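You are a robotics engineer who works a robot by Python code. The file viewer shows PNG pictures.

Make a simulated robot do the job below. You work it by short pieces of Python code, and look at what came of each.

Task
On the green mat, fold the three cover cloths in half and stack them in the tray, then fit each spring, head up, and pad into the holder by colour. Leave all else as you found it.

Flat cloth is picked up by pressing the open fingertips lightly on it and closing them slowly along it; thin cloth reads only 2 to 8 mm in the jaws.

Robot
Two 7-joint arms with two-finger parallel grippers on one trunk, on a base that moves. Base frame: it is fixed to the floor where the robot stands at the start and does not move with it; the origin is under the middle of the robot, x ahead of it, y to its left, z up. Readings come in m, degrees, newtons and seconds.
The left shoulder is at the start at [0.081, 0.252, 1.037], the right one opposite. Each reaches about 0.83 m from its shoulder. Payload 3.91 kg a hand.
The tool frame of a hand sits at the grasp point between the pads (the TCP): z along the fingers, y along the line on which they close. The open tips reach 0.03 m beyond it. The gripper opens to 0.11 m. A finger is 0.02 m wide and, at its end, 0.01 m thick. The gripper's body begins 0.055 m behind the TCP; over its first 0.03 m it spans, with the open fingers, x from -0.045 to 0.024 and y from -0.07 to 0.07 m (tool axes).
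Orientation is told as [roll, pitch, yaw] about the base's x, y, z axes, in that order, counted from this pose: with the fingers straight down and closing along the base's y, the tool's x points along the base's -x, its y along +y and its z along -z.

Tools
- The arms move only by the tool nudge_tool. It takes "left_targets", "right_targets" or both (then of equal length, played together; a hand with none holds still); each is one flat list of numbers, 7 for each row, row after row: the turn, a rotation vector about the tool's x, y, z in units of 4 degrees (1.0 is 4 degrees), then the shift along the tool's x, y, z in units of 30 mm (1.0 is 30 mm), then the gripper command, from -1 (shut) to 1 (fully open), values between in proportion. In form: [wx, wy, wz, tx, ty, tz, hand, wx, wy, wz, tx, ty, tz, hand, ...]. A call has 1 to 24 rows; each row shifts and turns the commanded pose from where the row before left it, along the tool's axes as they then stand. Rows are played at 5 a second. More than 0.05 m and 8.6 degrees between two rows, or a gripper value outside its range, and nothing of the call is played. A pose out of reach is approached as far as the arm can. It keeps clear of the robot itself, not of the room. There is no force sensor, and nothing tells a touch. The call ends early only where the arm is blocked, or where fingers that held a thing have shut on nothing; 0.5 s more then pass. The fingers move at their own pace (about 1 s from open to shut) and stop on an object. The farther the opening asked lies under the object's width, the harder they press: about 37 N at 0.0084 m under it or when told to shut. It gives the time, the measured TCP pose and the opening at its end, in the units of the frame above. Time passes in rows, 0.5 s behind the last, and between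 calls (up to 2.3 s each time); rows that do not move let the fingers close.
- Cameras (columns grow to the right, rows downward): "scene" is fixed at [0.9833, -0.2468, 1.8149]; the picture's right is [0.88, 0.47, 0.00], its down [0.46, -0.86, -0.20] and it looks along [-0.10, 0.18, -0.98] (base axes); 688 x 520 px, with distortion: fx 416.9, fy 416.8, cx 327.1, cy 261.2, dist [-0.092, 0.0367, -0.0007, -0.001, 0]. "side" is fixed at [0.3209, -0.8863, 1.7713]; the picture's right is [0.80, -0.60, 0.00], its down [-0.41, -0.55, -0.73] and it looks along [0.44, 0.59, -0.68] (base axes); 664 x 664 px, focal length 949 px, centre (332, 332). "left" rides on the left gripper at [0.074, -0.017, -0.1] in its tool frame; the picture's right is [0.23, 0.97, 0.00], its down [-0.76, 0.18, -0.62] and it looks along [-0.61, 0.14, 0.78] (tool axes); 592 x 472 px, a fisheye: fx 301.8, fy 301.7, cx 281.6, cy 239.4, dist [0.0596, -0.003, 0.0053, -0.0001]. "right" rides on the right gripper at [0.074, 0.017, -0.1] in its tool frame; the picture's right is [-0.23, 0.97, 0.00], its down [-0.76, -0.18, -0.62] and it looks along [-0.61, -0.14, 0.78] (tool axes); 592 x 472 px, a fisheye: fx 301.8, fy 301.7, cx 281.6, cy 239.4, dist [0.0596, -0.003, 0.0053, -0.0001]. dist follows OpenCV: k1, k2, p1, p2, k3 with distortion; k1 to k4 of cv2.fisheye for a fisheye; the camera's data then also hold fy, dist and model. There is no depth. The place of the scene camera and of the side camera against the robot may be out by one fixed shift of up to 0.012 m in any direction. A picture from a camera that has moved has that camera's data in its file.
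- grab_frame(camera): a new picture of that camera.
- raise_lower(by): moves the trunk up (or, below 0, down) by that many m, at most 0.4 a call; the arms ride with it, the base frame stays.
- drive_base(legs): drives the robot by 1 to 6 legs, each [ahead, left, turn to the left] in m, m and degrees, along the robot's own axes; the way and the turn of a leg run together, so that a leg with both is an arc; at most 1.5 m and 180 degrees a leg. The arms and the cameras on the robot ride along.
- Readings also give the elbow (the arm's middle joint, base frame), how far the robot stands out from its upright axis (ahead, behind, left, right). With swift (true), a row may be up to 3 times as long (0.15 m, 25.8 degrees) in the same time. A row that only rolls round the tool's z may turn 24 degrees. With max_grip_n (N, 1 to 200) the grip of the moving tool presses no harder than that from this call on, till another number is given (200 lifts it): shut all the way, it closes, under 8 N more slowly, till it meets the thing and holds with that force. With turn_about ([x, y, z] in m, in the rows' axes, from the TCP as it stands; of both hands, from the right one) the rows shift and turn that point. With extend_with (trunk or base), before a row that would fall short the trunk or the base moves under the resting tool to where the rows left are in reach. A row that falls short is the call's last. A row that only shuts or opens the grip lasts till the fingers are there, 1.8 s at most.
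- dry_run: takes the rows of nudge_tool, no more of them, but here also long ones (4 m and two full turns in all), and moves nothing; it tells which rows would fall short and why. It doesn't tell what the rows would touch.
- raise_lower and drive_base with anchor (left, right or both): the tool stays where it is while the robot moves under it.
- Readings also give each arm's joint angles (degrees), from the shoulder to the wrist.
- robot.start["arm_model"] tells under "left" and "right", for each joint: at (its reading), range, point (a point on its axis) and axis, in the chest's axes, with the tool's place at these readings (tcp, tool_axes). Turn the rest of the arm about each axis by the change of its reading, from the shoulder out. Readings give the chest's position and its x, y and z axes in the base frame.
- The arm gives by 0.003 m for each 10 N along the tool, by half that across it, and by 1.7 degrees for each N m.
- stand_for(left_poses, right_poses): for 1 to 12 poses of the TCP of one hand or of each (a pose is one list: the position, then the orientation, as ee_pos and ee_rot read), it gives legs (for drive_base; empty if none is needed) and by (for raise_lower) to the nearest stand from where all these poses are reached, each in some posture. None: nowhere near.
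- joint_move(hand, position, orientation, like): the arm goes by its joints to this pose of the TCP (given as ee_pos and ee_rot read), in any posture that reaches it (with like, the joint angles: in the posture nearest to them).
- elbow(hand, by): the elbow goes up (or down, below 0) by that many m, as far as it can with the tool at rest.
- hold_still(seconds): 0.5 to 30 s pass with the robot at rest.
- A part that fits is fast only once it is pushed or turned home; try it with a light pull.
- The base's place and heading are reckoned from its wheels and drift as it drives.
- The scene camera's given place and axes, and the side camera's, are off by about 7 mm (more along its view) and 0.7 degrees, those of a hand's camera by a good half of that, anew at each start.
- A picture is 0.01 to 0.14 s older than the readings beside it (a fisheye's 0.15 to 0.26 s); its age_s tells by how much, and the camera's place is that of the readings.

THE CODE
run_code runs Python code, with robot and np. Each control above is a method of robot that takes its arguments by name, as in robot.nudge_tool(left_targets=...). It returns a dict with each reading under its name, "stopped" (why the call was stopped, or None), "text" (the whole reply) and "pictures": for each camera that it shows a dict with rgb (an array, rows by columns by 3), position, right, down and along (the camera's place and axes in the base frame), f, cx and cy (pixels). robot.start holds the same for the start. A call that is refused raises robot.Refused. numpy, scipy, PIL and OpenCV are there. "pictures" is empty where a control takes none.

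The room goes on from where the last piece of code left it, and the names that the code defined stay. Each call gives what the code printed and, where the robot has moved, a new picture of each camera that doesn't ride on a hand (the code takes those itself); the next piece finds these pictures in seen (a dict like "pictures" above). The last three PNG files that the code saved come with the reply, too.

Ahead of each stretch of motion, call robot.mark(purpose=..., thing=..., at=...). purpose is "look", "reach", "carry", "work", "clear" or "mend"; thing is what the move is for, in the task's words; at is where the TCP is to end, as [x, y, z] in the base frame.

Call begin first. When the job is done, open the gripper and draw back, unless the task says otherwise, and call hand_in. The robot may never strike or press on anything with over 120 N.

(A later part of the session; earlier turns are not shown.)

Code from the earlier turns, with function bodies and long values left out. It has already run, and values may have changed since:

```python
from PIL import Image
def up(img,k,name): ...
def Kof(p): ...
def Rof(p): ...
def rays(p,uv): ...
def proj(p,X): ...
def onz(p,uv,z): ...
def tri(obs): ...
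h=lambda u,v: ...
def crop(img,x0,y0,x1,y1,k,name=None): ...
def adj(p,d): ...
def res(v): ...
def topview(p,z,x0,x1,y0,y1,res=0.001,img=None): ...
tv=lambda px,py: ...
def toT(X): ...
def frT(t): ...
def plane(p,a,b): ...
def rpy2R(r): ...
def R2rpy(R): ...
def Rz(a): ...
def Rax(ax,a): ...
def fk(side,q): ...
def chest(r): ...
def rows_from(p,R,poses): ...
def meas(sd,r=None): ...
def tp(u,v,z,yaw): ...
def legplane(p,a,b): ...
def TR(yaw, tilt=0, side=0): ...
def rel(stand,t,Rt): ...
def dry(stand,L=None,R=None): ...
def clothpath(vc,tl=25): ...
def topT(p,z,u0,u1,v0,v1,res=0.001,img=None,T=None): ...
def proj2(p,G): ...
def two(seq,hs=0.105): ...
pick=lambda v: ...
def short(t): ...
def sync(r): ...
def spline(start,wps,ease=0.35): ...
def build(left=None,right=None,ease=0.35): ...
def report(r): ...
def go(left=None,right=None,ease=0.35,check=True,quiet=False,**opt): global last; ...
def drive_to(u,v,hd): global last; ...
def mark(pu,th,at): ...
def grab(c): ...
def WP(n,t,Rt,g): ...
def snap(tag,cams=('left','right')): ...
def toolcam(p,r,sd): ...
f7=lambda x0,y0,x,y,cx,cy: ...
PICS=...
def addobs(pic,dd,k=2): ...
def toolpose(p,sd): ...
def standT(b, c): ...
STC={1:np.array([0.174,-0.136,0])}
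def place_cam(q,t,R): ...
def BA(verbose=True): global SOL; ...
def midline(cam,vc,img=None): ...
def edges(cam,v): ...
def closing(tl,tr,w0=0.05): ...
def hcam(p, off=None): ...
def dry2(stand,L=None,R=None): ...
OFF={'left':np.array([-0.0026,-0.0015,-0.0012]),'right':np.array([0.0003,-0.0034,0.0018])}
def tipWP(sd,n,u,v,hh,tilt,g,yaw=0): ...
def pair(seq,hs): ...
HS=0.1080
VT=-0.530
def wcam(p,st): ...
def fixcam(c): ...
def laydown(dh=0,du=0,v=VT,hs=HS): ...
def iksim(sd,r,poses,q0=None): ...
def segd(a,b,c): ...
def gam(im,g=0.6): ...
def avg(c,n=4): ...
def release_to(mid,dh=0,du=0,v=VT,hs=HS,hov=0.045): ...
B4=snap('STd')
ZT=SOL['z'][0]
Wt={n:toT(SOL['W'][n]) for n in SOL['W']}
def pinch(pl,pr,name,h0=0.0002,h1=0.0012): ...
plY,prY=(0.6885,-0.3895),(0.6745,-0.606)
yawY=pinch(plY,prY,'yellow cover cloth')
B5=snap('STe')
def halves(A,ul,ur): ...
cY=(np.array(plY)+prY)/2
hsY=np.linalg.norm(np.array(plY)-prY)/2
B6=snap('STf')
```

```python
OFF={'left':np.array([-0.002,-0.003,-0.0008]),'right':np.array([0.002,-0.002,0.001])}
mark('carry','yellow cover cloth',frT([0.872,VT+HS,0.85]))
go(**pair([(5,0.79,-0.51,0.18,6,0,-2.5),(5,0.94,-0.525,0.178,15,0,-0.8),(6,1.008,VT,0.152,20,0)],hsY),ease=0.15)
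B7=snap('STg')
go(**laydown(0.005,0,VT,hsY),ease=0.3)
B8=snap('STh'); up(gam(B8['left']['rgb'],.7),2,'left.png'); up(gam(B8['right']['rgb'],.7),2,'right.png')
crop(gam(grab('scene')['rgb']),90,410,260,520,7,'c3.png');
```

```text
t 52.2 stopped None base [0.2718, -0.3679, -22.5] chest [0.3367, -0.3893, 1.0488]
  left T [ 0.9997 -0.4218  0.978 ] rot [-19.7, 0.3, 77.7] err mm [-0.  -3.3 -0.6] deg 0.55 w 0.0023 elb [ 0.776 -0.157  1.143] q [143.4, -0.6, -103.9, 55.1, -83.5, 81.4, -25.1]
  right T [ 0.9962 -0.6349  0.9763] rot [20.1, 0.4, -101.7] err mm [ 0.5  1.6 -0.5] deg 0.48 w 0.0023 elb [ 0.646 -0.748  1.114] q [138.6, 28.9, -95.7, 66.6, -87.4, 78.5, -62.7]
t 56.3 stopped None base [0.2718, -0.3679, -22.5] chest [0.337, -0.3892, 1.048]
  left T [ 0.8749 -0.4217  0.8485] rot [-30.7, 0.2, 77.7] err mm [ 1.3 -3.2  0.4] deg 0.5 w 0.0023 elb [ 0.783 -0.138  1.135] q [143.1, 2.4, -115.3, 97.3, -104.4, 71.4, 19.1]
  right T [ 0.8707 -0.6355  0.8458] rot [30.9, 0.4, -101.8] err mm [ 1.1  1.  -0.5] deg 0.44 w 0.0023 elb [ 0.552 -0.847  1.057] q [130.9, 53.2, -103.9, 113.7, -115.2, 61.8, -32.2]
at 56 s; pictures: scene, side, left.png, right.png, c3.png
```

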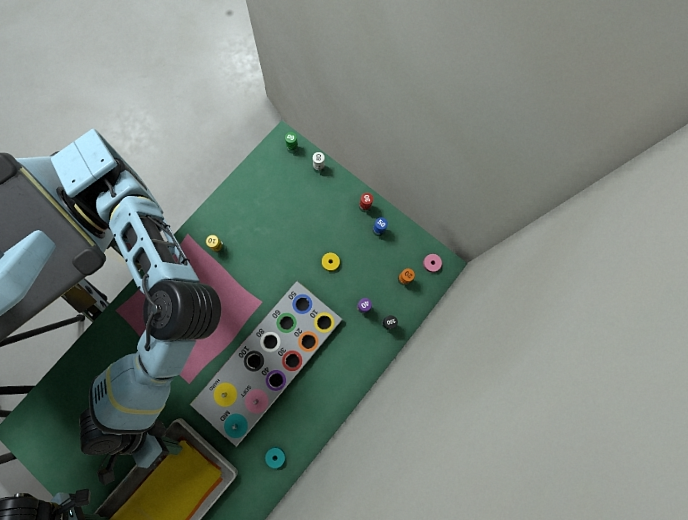

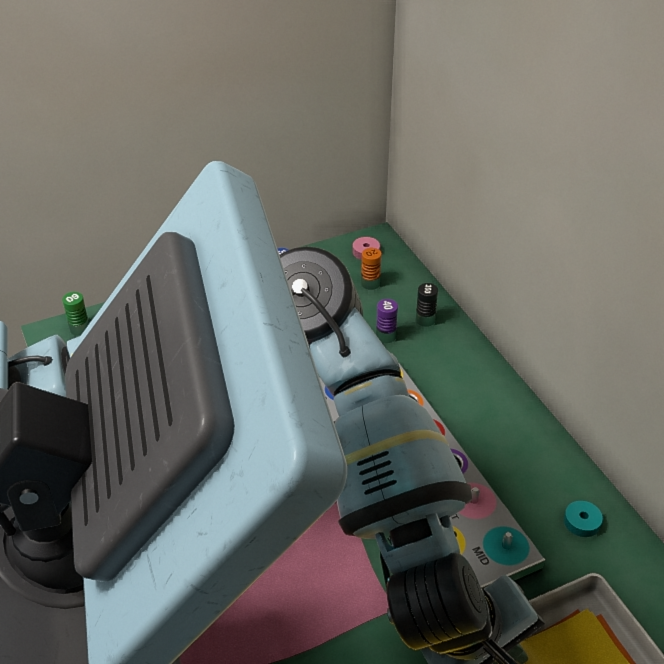

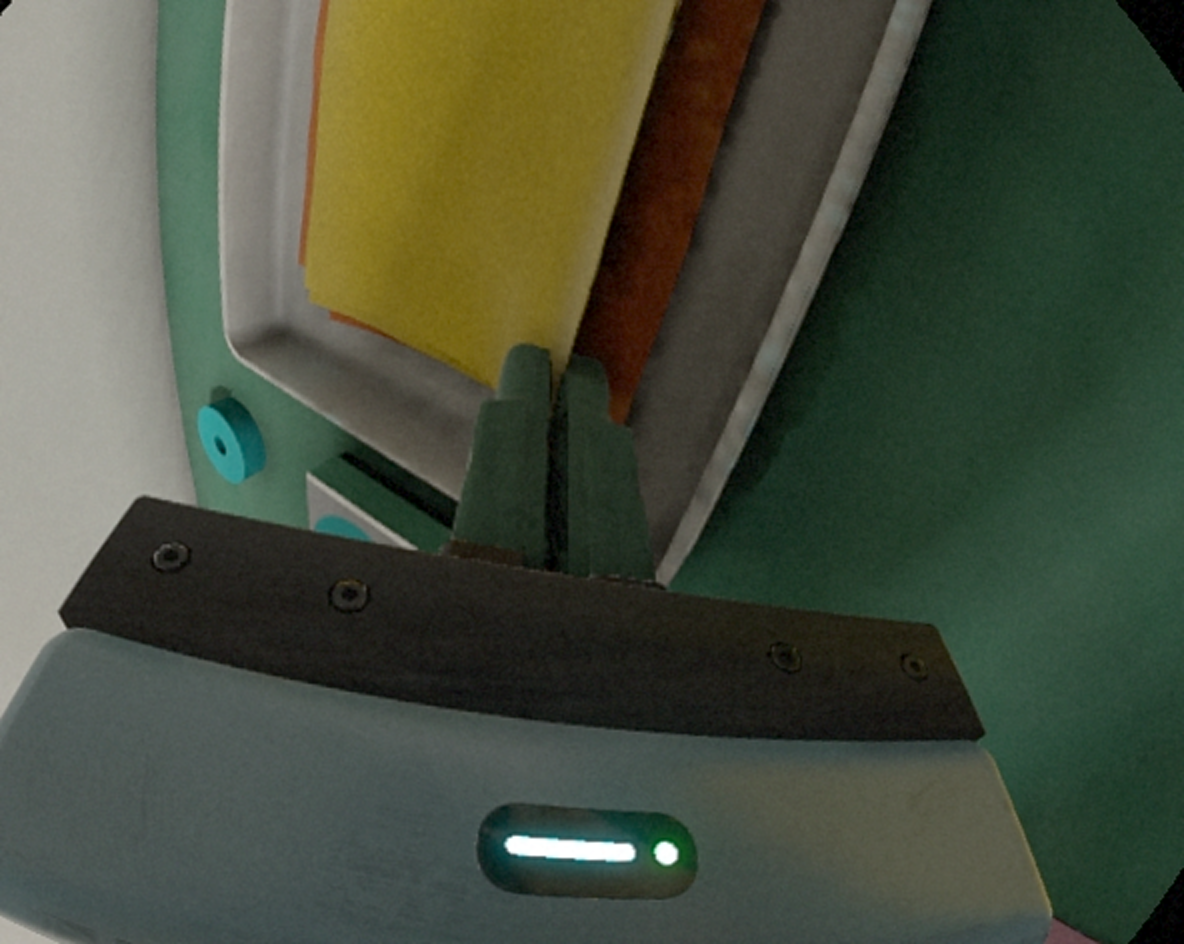

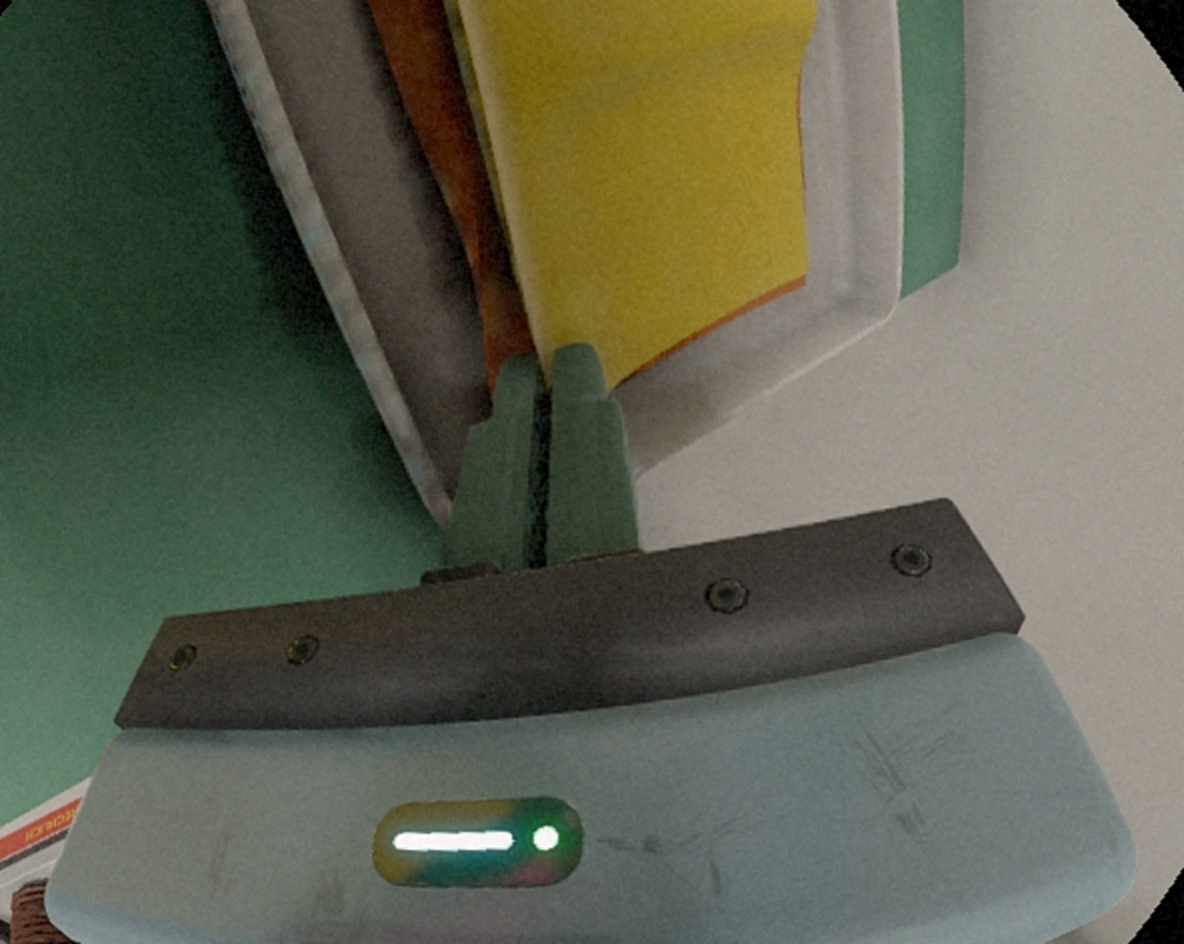

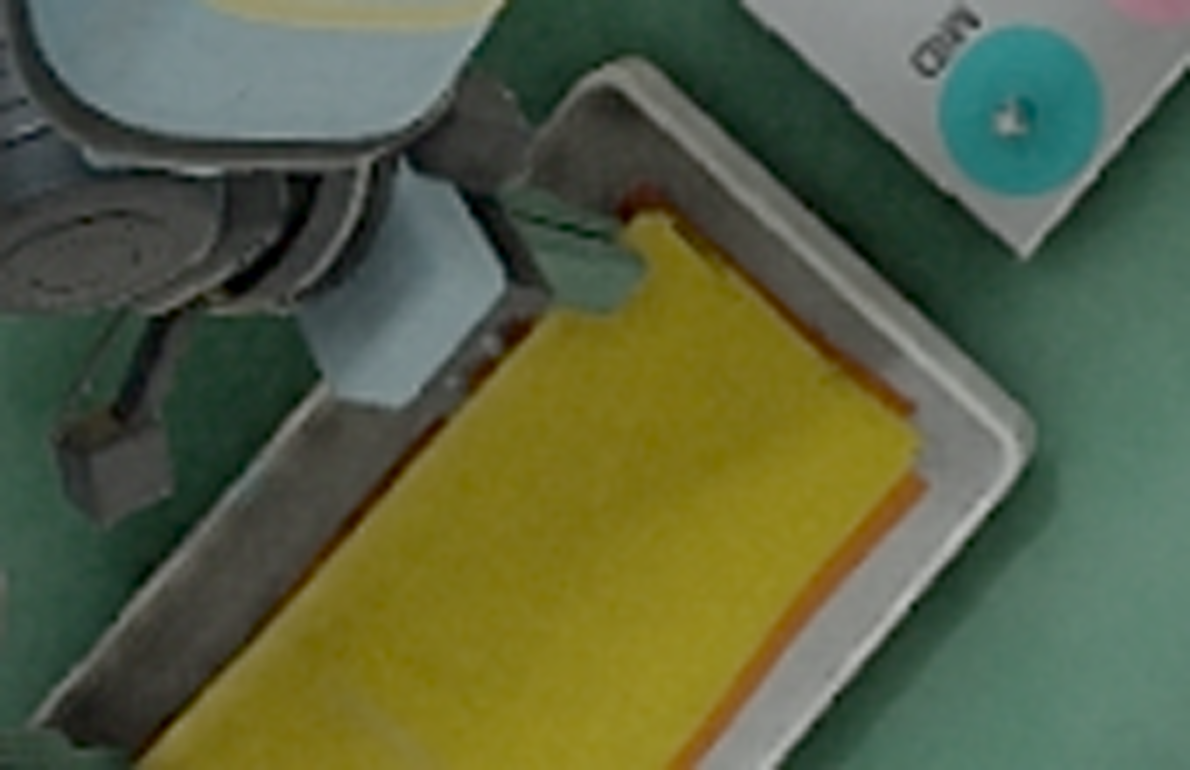

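```python
def release(dh,hs,end=(0.80,0.10,15)):
    return pair([(1,0.887,VT,0.019+dh,31,0),(1,0.887,VT,0.019+dh,31,0.016),(3,0.875,VT,0.045+dh,29,0.024),(5,end[0],VT,end[1],end[2],0.05)],hs)
d=release(0.005,hsY-0.002)
mark('clear','yellow cover cloth',d['left'][-1][1])
go(**d,ease=0.6)
def seqP(tl):
    f=lambda u,v,hh,t:(u-0.03*np.sin(np.radians(t)),v,ZT+hh+0.03*np.cos(np.radians(t)),t)
    return [f(0.73,-0.33,0.12,5),f(0.682,-0.178,0.08,0),f(0.682,-0.178,0,0),f(0.682,-0.178,0.16,0),f(0.76,-0.33,0.2,10),f(0.92,-0.5,0.19,tl-4),f(1.008,-0.53,0.157,tl),f(0.977,-0.53,0.107,tl+2),f(0.887,-0.53,0.028,31),f(0.82,-0.53,0.12,20)]
for st in[(0.342,-0.303,-10.55),(0.32,-0.32,-3),(0.31,-0.33,-5),(0.33,-0.31,0),(0.30,-0.335,-7),(0.32,-0.33,-2),(0.31,-0.32,-6),(0.29,-0.33,-8)]:
    print(st,dry2(st,*two(seqP(28),0.107)))
```

```text
t 59.0 stopped None base [0.2718, -0.3679, -22.5] chest [0.3367, -0.3892, 1.0485]
  left T [ 0.7938 -0.4224  0.9272] rot [-15.2, -0.1, 78.1] err mm [-0.5 -1.9 -0.2] deg 0.23 w 0.0504 elb [ 0.772 -0.122  1.175] q [149.2, 5.0, -103.1, 100.9, -81.5, 79.1, 13.8]
  right T [ 0.7901 -0.635   0.9244] rot [15.3, 0.1, -102.2] err mm [-0.1 -0.5 -1.2] deg 0.4 w 0.0502 elb [ 0.525 -0.856  1.102] q [143.5, 56.9, -100.7, 119.6, -89.8, 80.4, -37.5]
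(0.342, -0.303, -10.55) left : row 2, 3, 4 (row 2: joint 4 at its end; short by 0.088 m and 2.0 degrees
(0.32, -0.32, -3) OK
(0.31, -0.33, -5) OK
(0.33, -0.31, 0) left : row 7, 8 (row 7: the arm would meet the robot's body; short by 0.052 m and 2.0 degrees
(0.3, -0.335, -7) OK
(0.32, -0.33, -2) OK
(0.31, -0.32, -6) OK
(0.29, -0.33, -8) OK
at 59 s; pictures: scene, side
```

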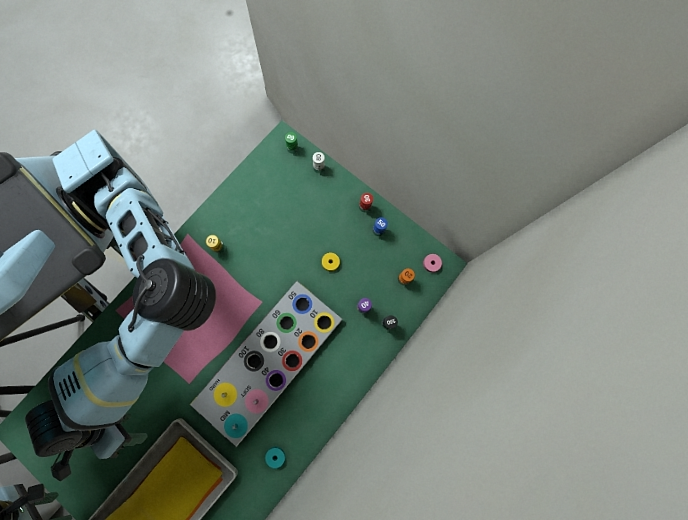

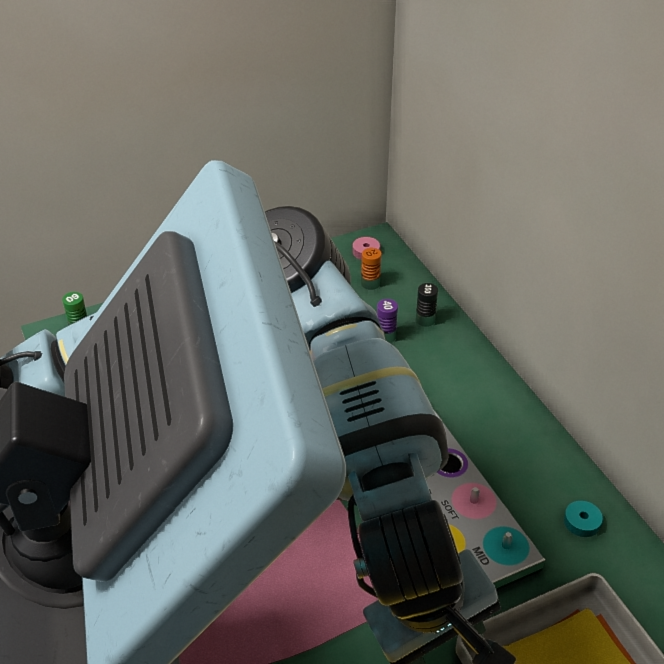

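```python
plP,prP=(0.684,-0.0695),(0.679,-0.2865); yawP=np.degrees(np.arctan2(-(plP[0]-prP[0]),plP[1]-prP[1])); cP=(np.array(plP)+prP)/2; hsP=np.linalg.norm(np.array(plP)-prP)/2
mark('reach','pink cover cloth',frT([*plP,0.9]))
r=drive_to(0.31,-0.325,-5.5)
OFF={'left':np.array([-0.001,-0.002,-0.0005]),'right':np.array([0.001,-0.004,0.001])}
go(**pair([(6,0.715,-0.30,0.10,5,0.05,0),(6,*cP,0.07,0,0.05,yawP)],hsP),ease=0.3)
C1=snap('SPa'); up(gam(C1['left']['rgb'],.8),2,'left.png'); up(gam(C1['right']['rgb'],.8),2,'right.png')
```

```text
leg [-0.029 -0.026] 5.1
t 60.4 stopped None base [0.2401, -0.3764, -17.8] chest [0.3034, -0.3977, 1.048]
  left T [ 0.7714 -0.4039  0.927 ] rot [-15.1, -0.1, 83.0] err mm [0. 0. 0.] deg 0.0 w 0.0504 elb [ 0.724 -0.106  1.174] q [149.1, 5.1, -103.1, 100.9, -81.5, 79.1, 13.7]
  right T [ 0.7861 -0.6168  0.9248] rot [15.3, 0.1, -97.3] err mm [0. 0. 0.] deg 0.0 w 0.0502 elb [ 0.54  -0.86   1.102] q [143.5, 56.9, -100.6, 119.6, -89.7, 80.5, -37.6]
stand [ 0.3128 -0.3185  0.    ] -5.850000000000001
t 63.3 stopped None base [0.2399, -0.3765, -17.8] chest [0.303, -0.398, 1.0472]
  left T [ 0.6845 -0.0672  0.8981] rot [-0.2, 0.1, 76.7] err mm [-0.5  0.3 -0. ] deg 0.23 w 0.0504 elb [0.568 0.219 1.08 ] q [147.3, 73.0, -103.5, 141.5, -78.8, 90.2, -18.0]
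  right T [ 0.6772 -0.2827  0.8964] rot [0.2, 0.0, -103.5] err mm [-0.8 -0.2 -0.2] deg 0.3 w 0.0502 elb [ 0.69  -0.587  1.133] q [141.2, 1.1, -96.0, 107.1, -74.9, 79.8, 9.6]
at 63 s; pictures: scene, side, left.png, right.png
```

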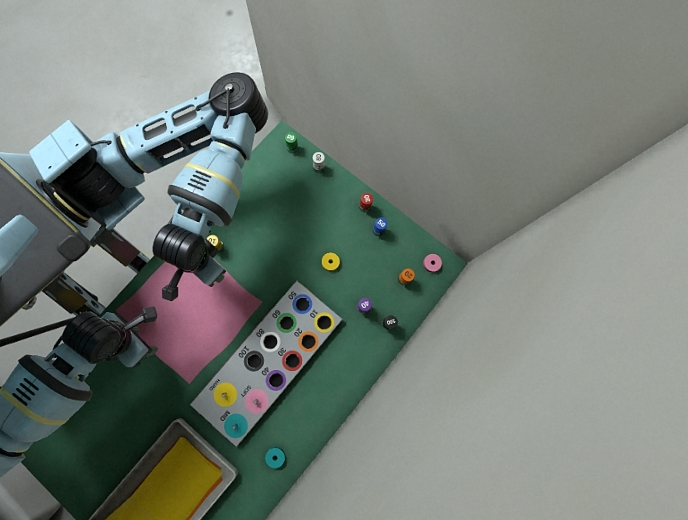

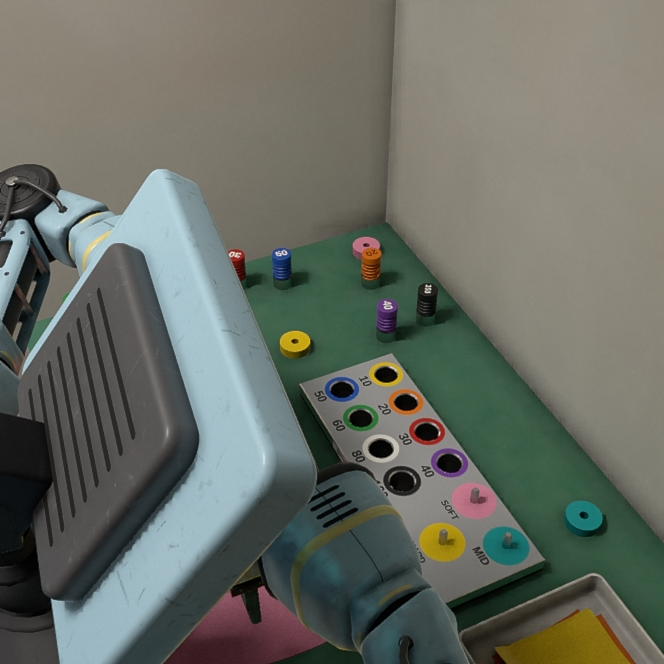

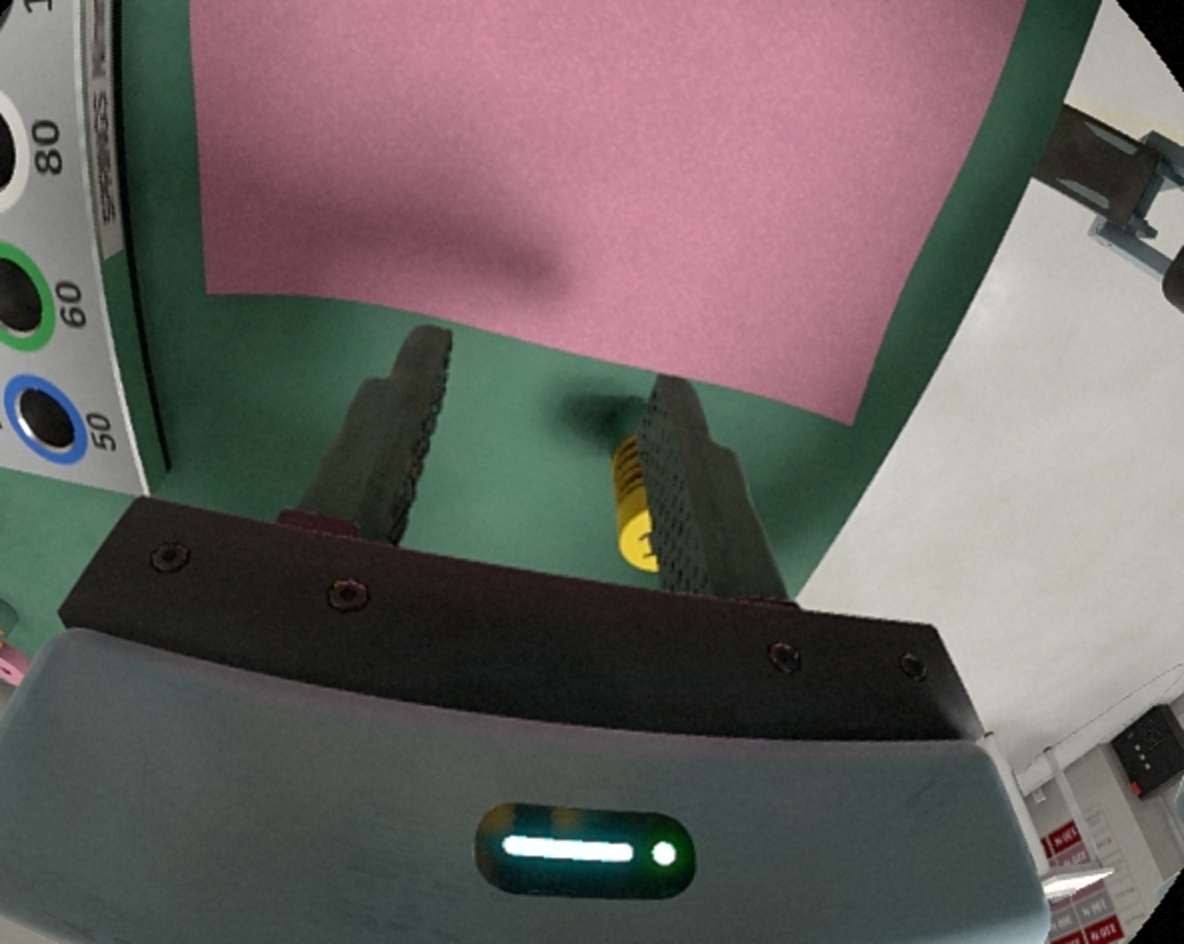

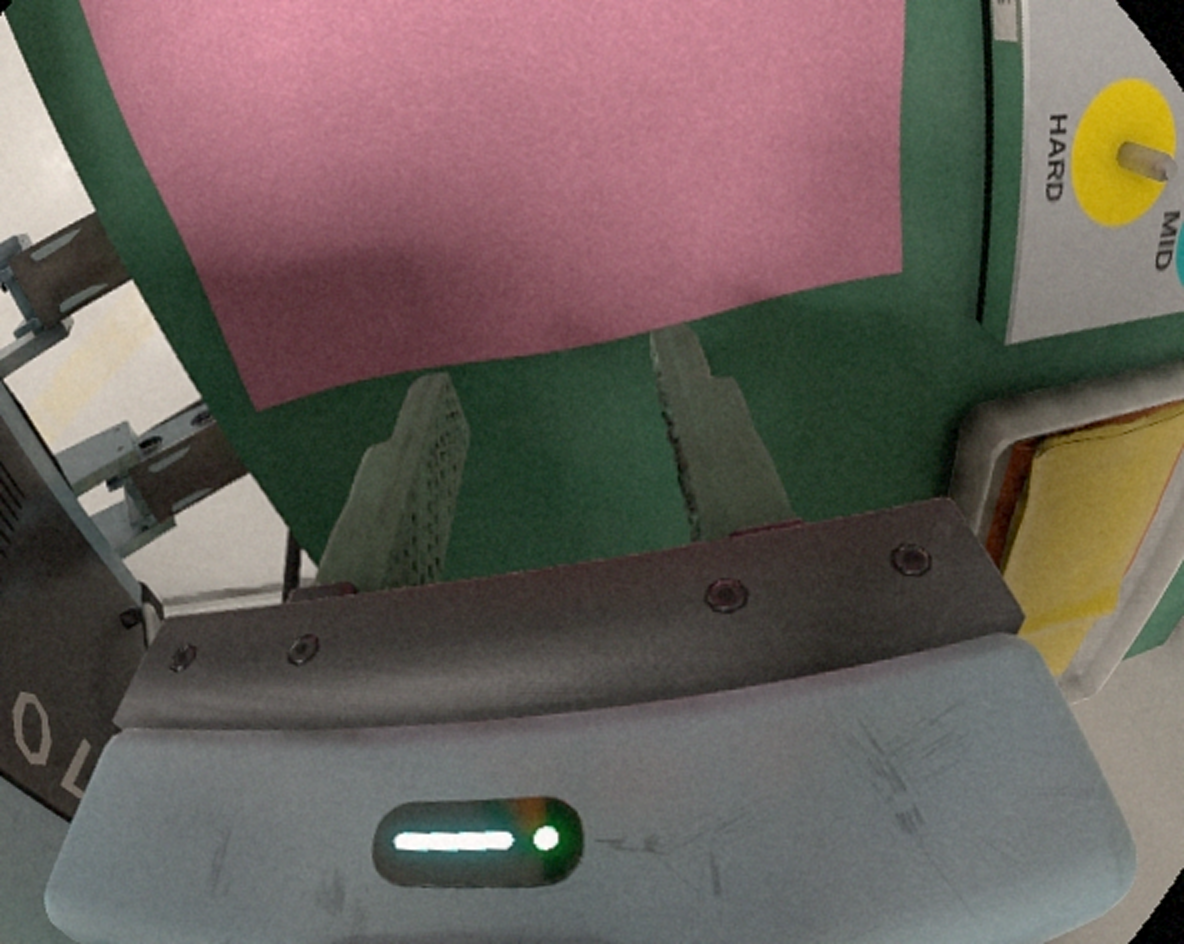

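```python
PICS['L8']=dict(p=C1['left'],cam='left',st=3);PICS['R8']=dict(p=C1['right'],cam='right',st=3); STC[3]=np.array([0.24,-0.3765,0])
addobs('L8',{'pk_FL':(206,294),'pk_NL':(853,426),'h_blue':(46,419)})
addobs('R8',{'pk_FR':(902,272),'pk_NR':(256,411),'p_hard':(1124,153)})
BA(False); ZT=SOL['z'][0]
for sd,k in(('left','L8'),('right','R8')): OFF[sd]=toT(SOL['TW'][k][0]-SOL['TP'][k][0])
print(ZT,OFF,SOL['S'][3])
Wt={n:toT(SOL['W'][n]) for n in SOL['W']}
ml=(Wt['pk_FL']+Wt['pk_NL'])/2; mr=(Wt['pk_FR']+Wt['pk_NR'])/2; print(ml,mr)
plP=(ml[0]+0.0022,ml[1]-0.026); prP=(mr[0]+0.003,mr[1]+0.017); print(plP,prP)
assert all(np.abs(OFF[k]).max()<0.01 for k in OFF)
yawP=pinch(plP,prP,'pink cover cloth'); cP=(np.array(plP)+prP)/2; hsP=np.linalg.norm(np.array(plP)-prP)/2
C2=snap('SPb'); up(gam(C2['left']['rgb'],.9),2,'left.png'); up(gam(C2['right']['rgb'],.9),2,'right.png')
```

```text
0.7981150349471217 {'left': array([-0.00073291, -0.0006782 , -0.00182467]), 'right': array([ 0.0033181 , -0.00174909,  0.00143315])} [ 8.82784872e-04 -6.53465683e-05 -2.85972310e-03]
[ 0.6806356  -0.04331844  0.79907659] [ 0.67668219 -0.30287296  0.79895162]
(np.float64(0.6828356032997666), np.float64(-0.06931843523239058)) (np.float64(0.6796821921270216), np.float64(-0.2858729578280725))
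t 64.8 stopped None base [0.2399, -0.3765, -17.8] chest [0.3021, -0.3978, 1.049]
  left T [ 0.683  -0.0691  0.8322] rot [-0.2, 0.2, 77.2] err mm [-0.6 -0.4  2.1] deg 0.28 w 0.0504 elb [0.574 0.218 1.062] q [139.4, 72.5, -110.9, 142.5, -92.0, 82.5, -15.9]
  right T [ 0.6754 -0.2848  0.8298] rot [0.2, 0.0, -102.9] err mm [-1.  -0.7  2.9] deg 0.23 w 0.05 elb [ 0.699 -0.582  1.098] q [135.2, 0.0, -102.7, 108.2, -82.9, 74.5, 11.3]
t 72.8 stopped None base [0.2399, -0.3765, -17.8] chest [0.3022, -0.3977, 1.0489]
  left T [ 0.6826 -0.0696  0.8323] rot [-0.3, 0.0, 77.5] err mm [-1.  -0.9  1.2] deg 0.41 w 0.0023 elb [0.576 0.218 1.062] q [139.3, 72.3, -110.7, 142.7, -92.0, 82.7, -15.3]
  right T [ 0.6751 -0.2841  0.8294] rot [-0.2, 0.2, -102.5] err mm [-1.2  0.1  1.5] deg 0.4 w 0.0025 elb [ 0.699 -0.583  1.097] q [135.0, 0.1, -102.5, 108.1, -82.7, 74.5, 10.7]
at 73 s; pictures: scene, side, left.png, right.png
```

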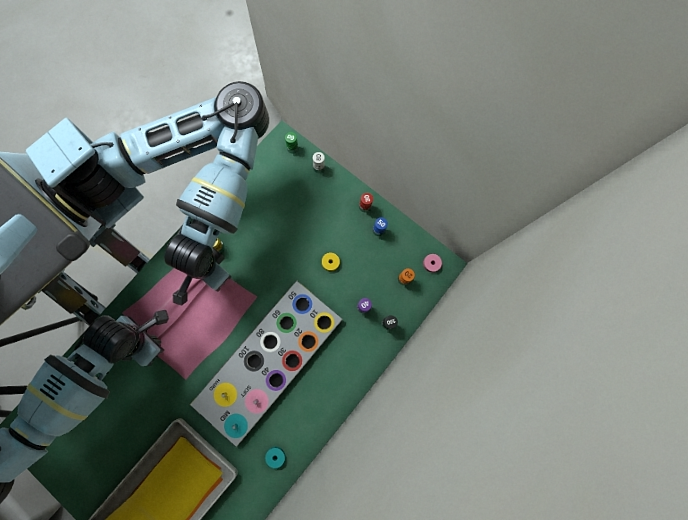

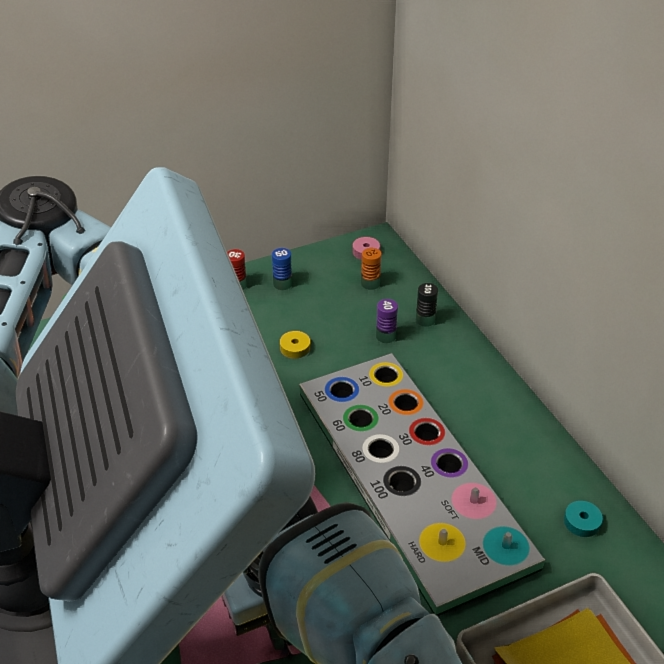

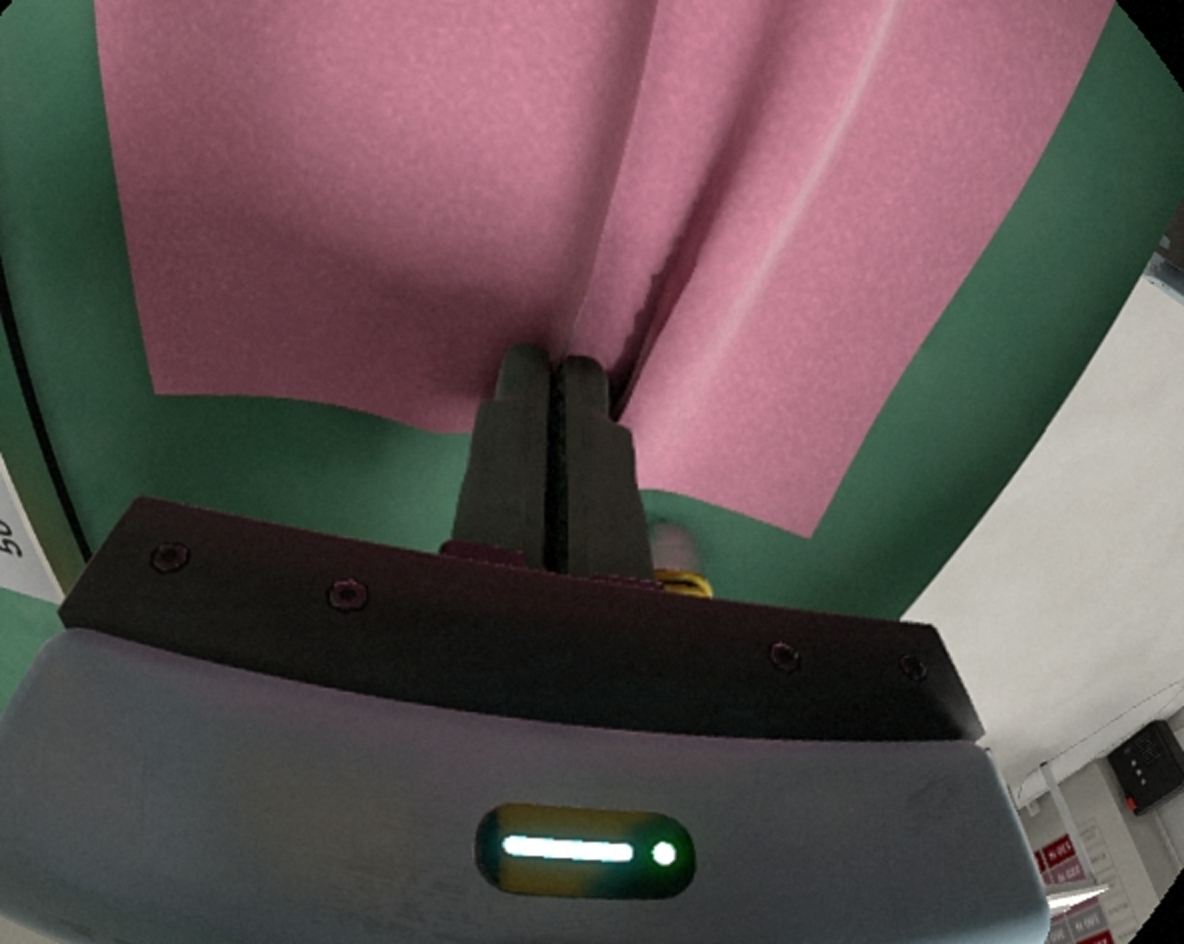

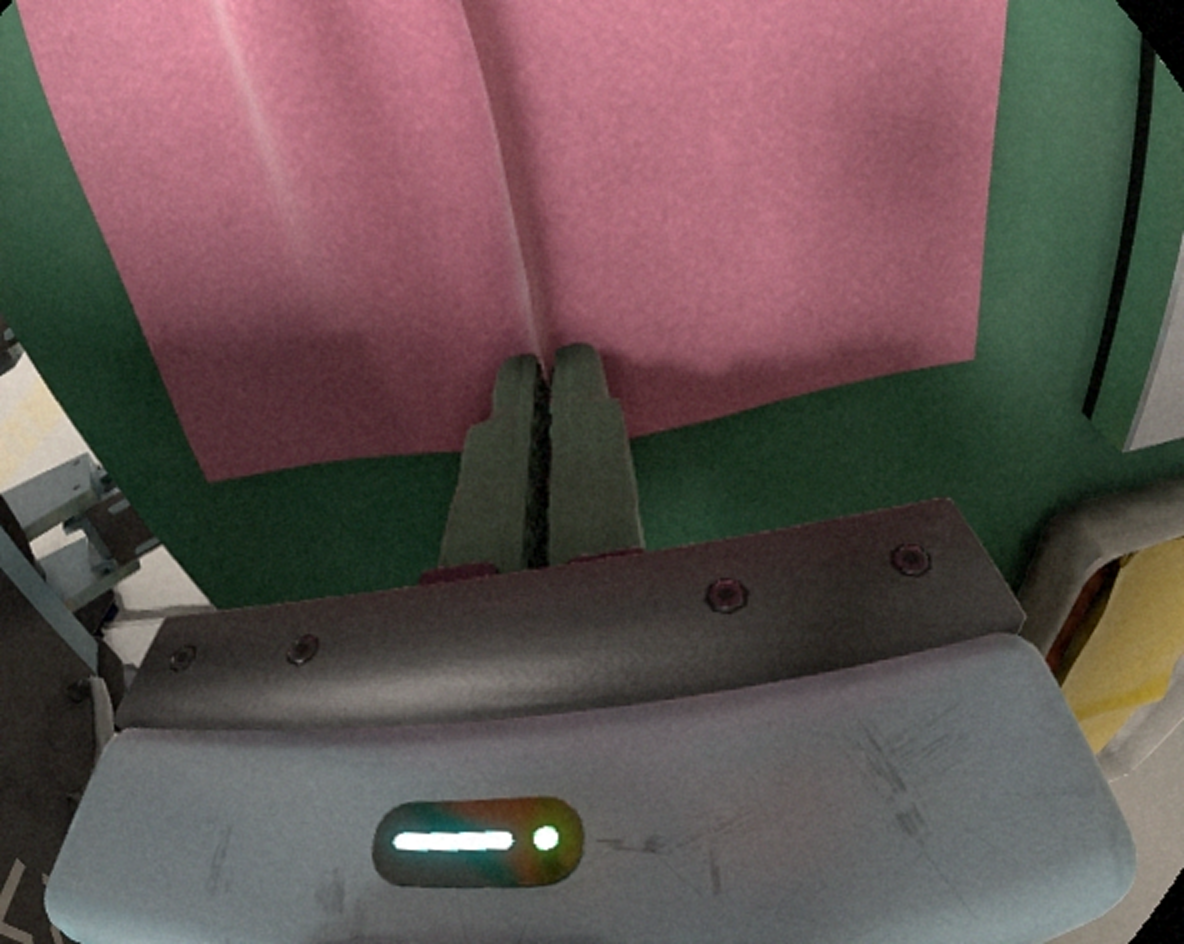

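```python
halves(C2,[(155,394),(810,538)],[(975,358),(209,482)])
il=avg('left'); crop(gam(il,0.7),200,120,420,320,5,'c1.png')
crop(gam(avg('scene',3),0.8),120,250,270,390,7,'c2.png');
```

```text
left [[-25.8, -110.2], [-34.3, 92.9]]
right [[-14.8, 115.5], [-7.4, -114.1]]
at 73 s; pictures: c1.png, c2.png
```

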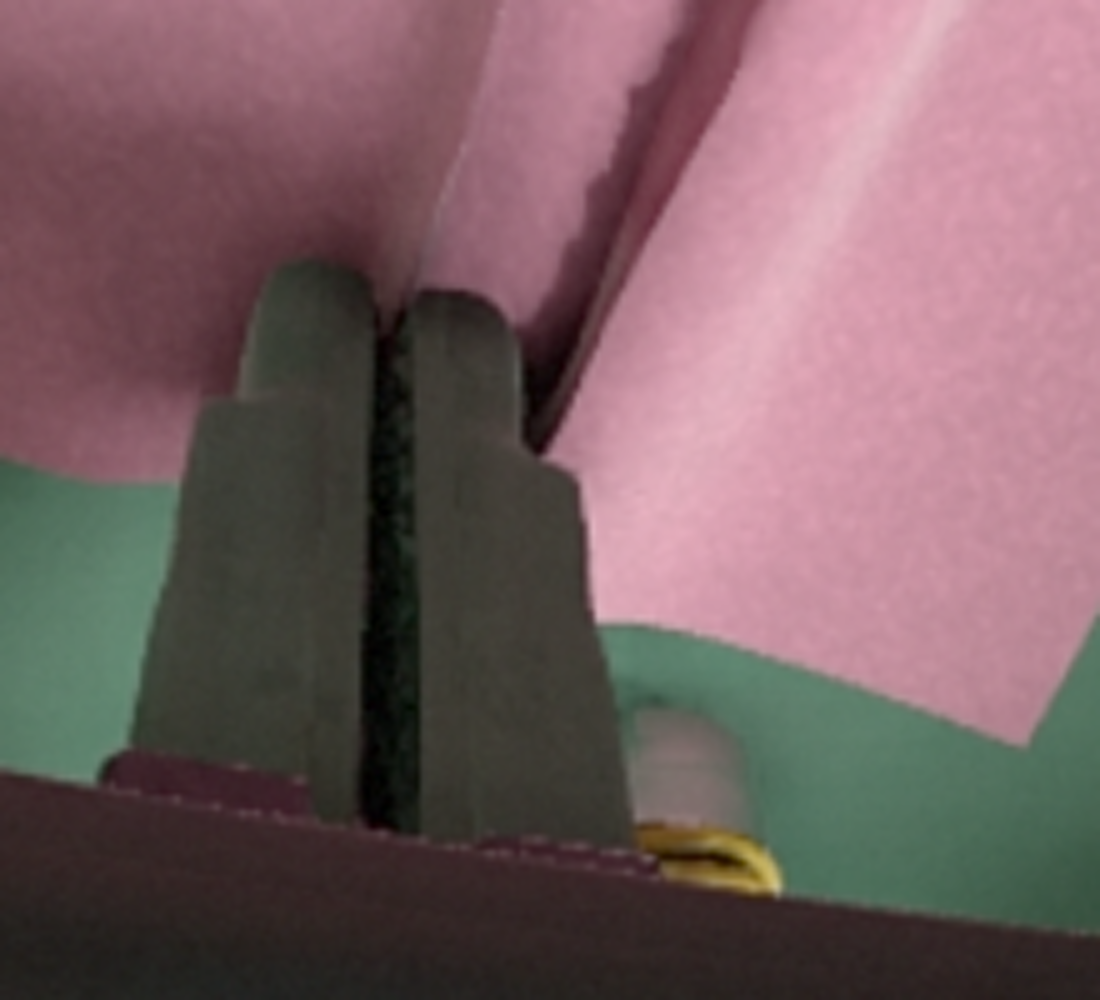

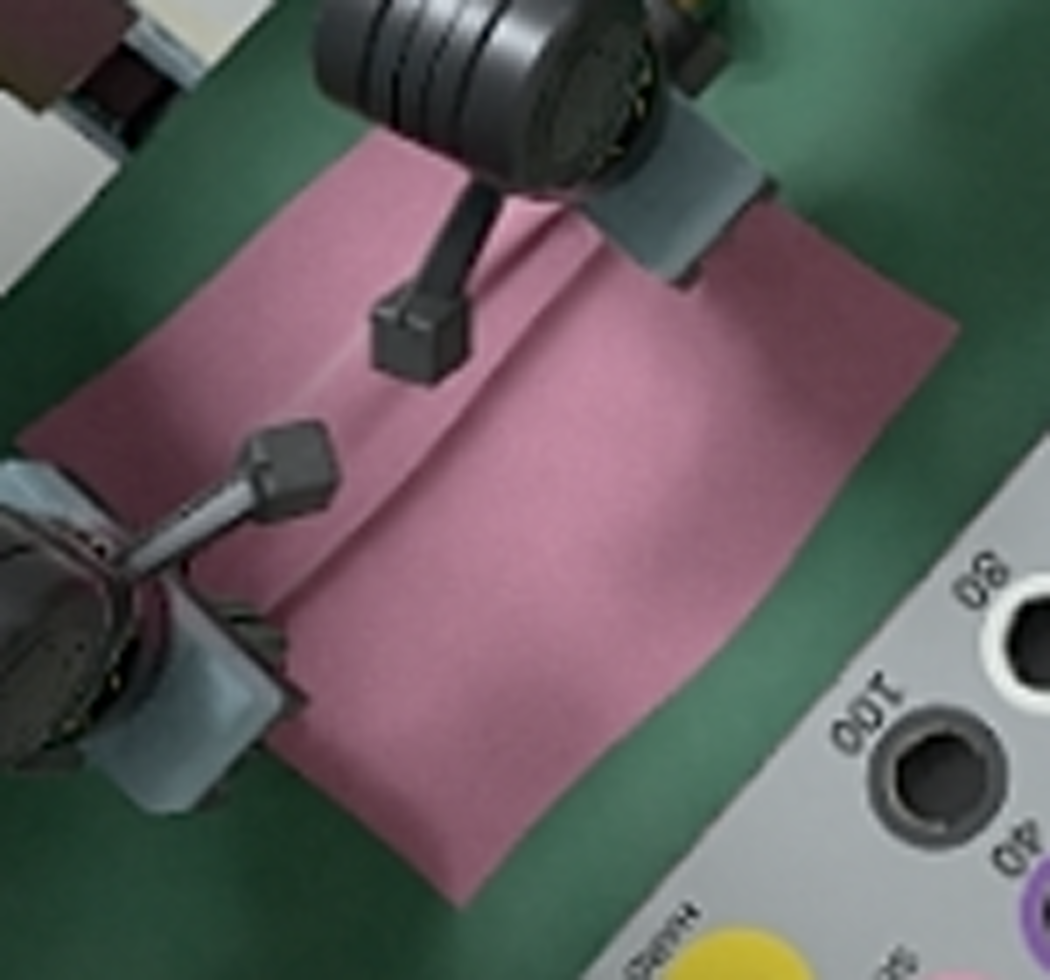

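```python
hsP2=hsP-0.0015
mark('work','pink cover cloth',frT([cP[0]+0.01,cP[1]-0.05+hsP,0.99]))
go(**pair([(4,cP[0],cP[1]-0.004,0.03,0,0,yawP),(8,cP[0]+0.01,cP[1]-0.05,0.16,0,0,yawP)],hsP2),ease=0.25)
C3=snap('SPc'); up(gam(C3['left']['rgb'],.9),2,'left.png'); up(gam(C3['right']['rgb'],.9),2,'right.png')
```

```text
t 75.7 stopped None base [0.2399, -0.3765, -17.8] chest [0.3028, -0.3981, 1.0478]
  left T [ 0.6931 -0.1207  0.9897] rot [-0.2, -0.1, 77.4] err mm [-0.4 -0.6 -0.2] deg 0.29 w 0.0023 elb [0.617 0.175 1.133] q [153.5, 59.1, -92.7, 133.1, -63.3, 96.2, -9.9]
  right T [ 0.6858 -0.333   0.9873] rot [-0.1, 0.0, -102.6] err mm [-0.6 -0.4  0.6] deg 0.21 w 0.0025 elb [ 0.669 -0.641  1.173] q [147.7, 10.8, -88.2, 108.3, -65.6, 88.5, 2.6]
at 76 s; pictures: scene, side, left.png, right.png
```

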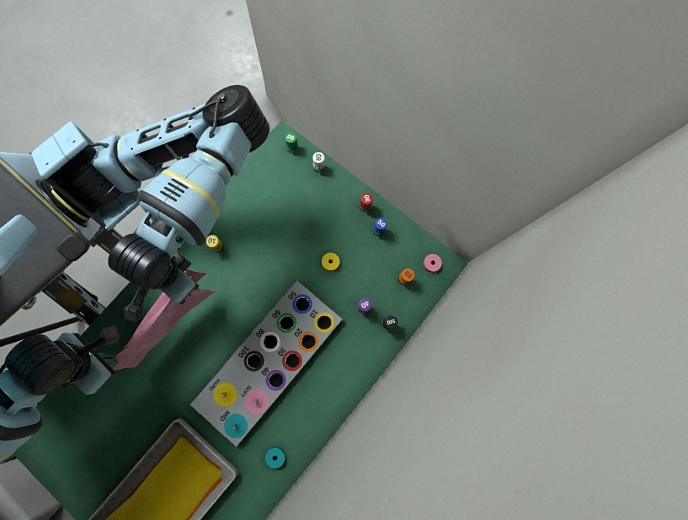

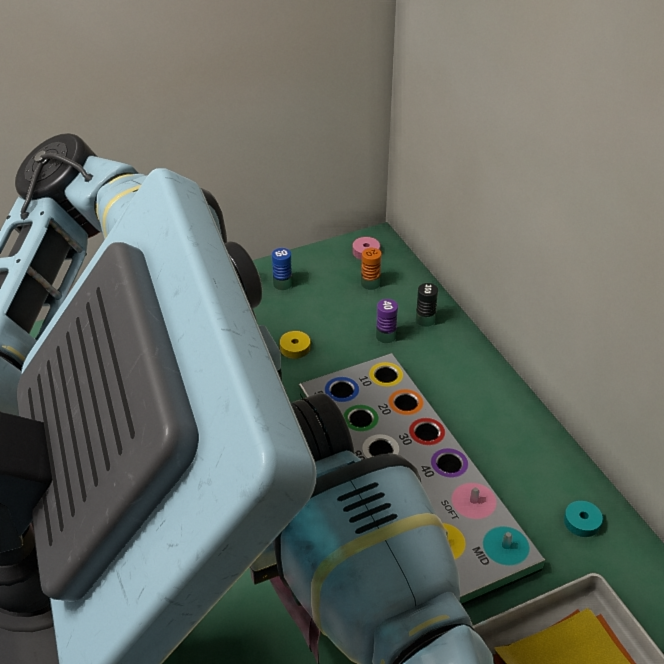

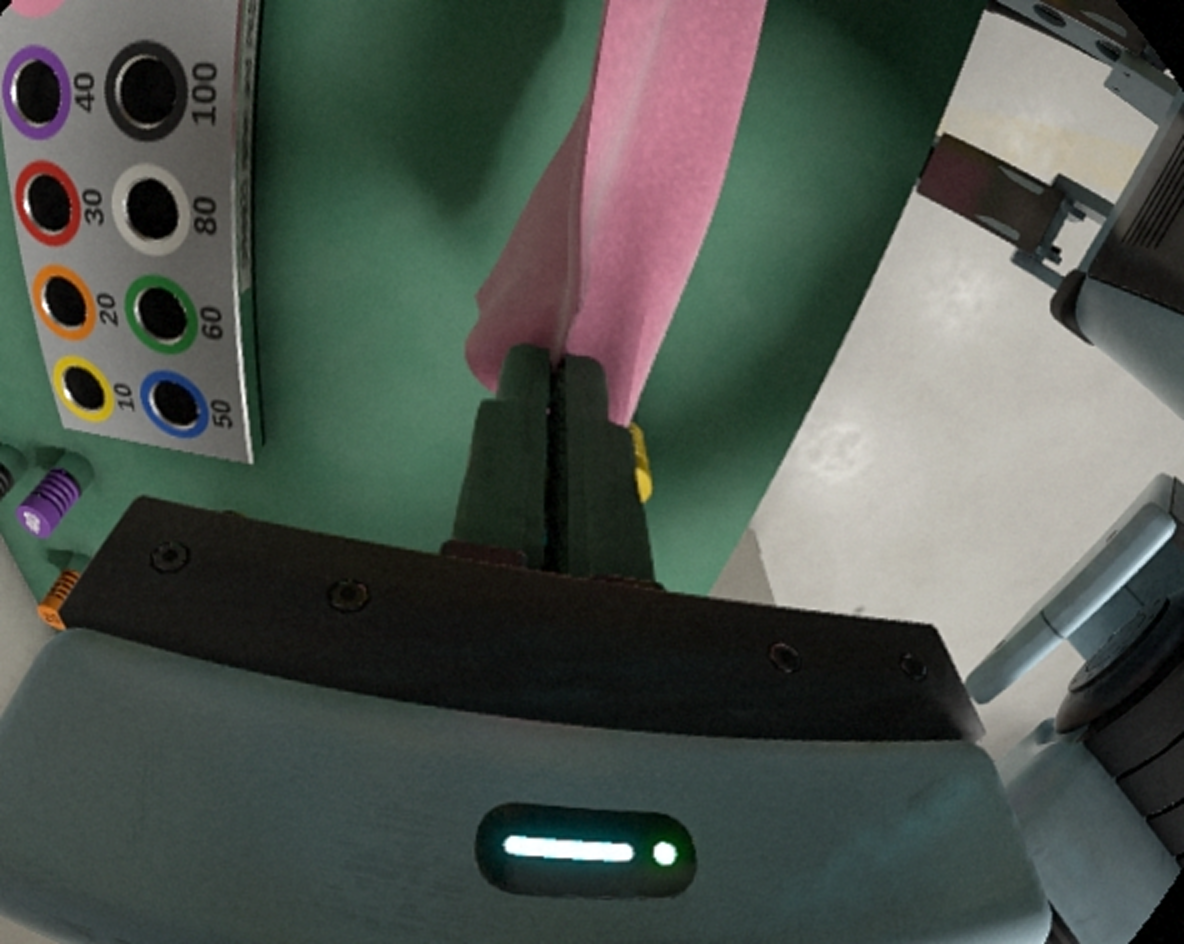

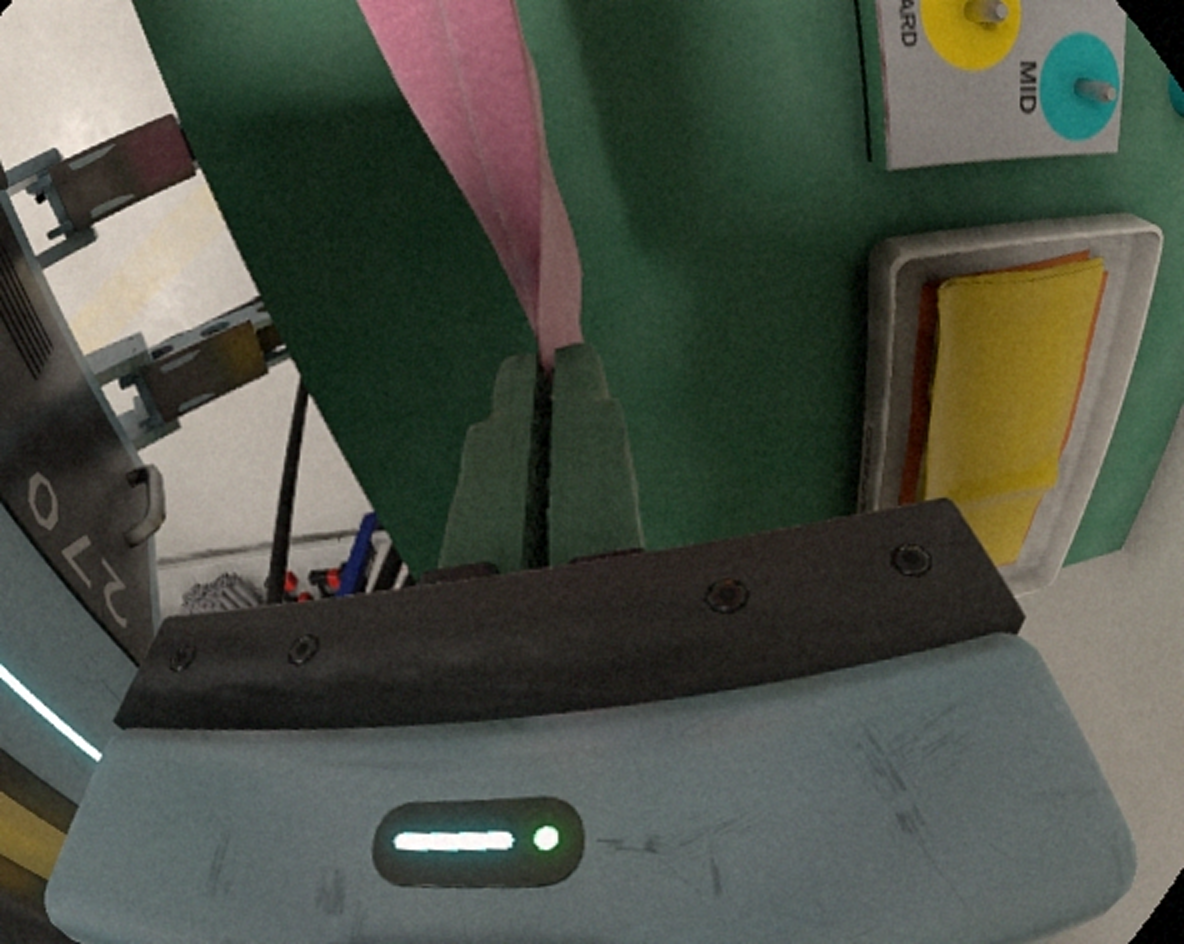

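```python
il=avg('left'); crop(gam(il,0.8),200,0,420,260,4,'c1.png')
crop(gam(avg('scene',4),0.8),95,245,235,385,7,'c2.png')
ir=avg('right'); crop(gam(ir,0.8),420,95,592,305,5,'c3.png');
```

```text
at 77 s; pictures: c1.png, c2.png, c3.png
```

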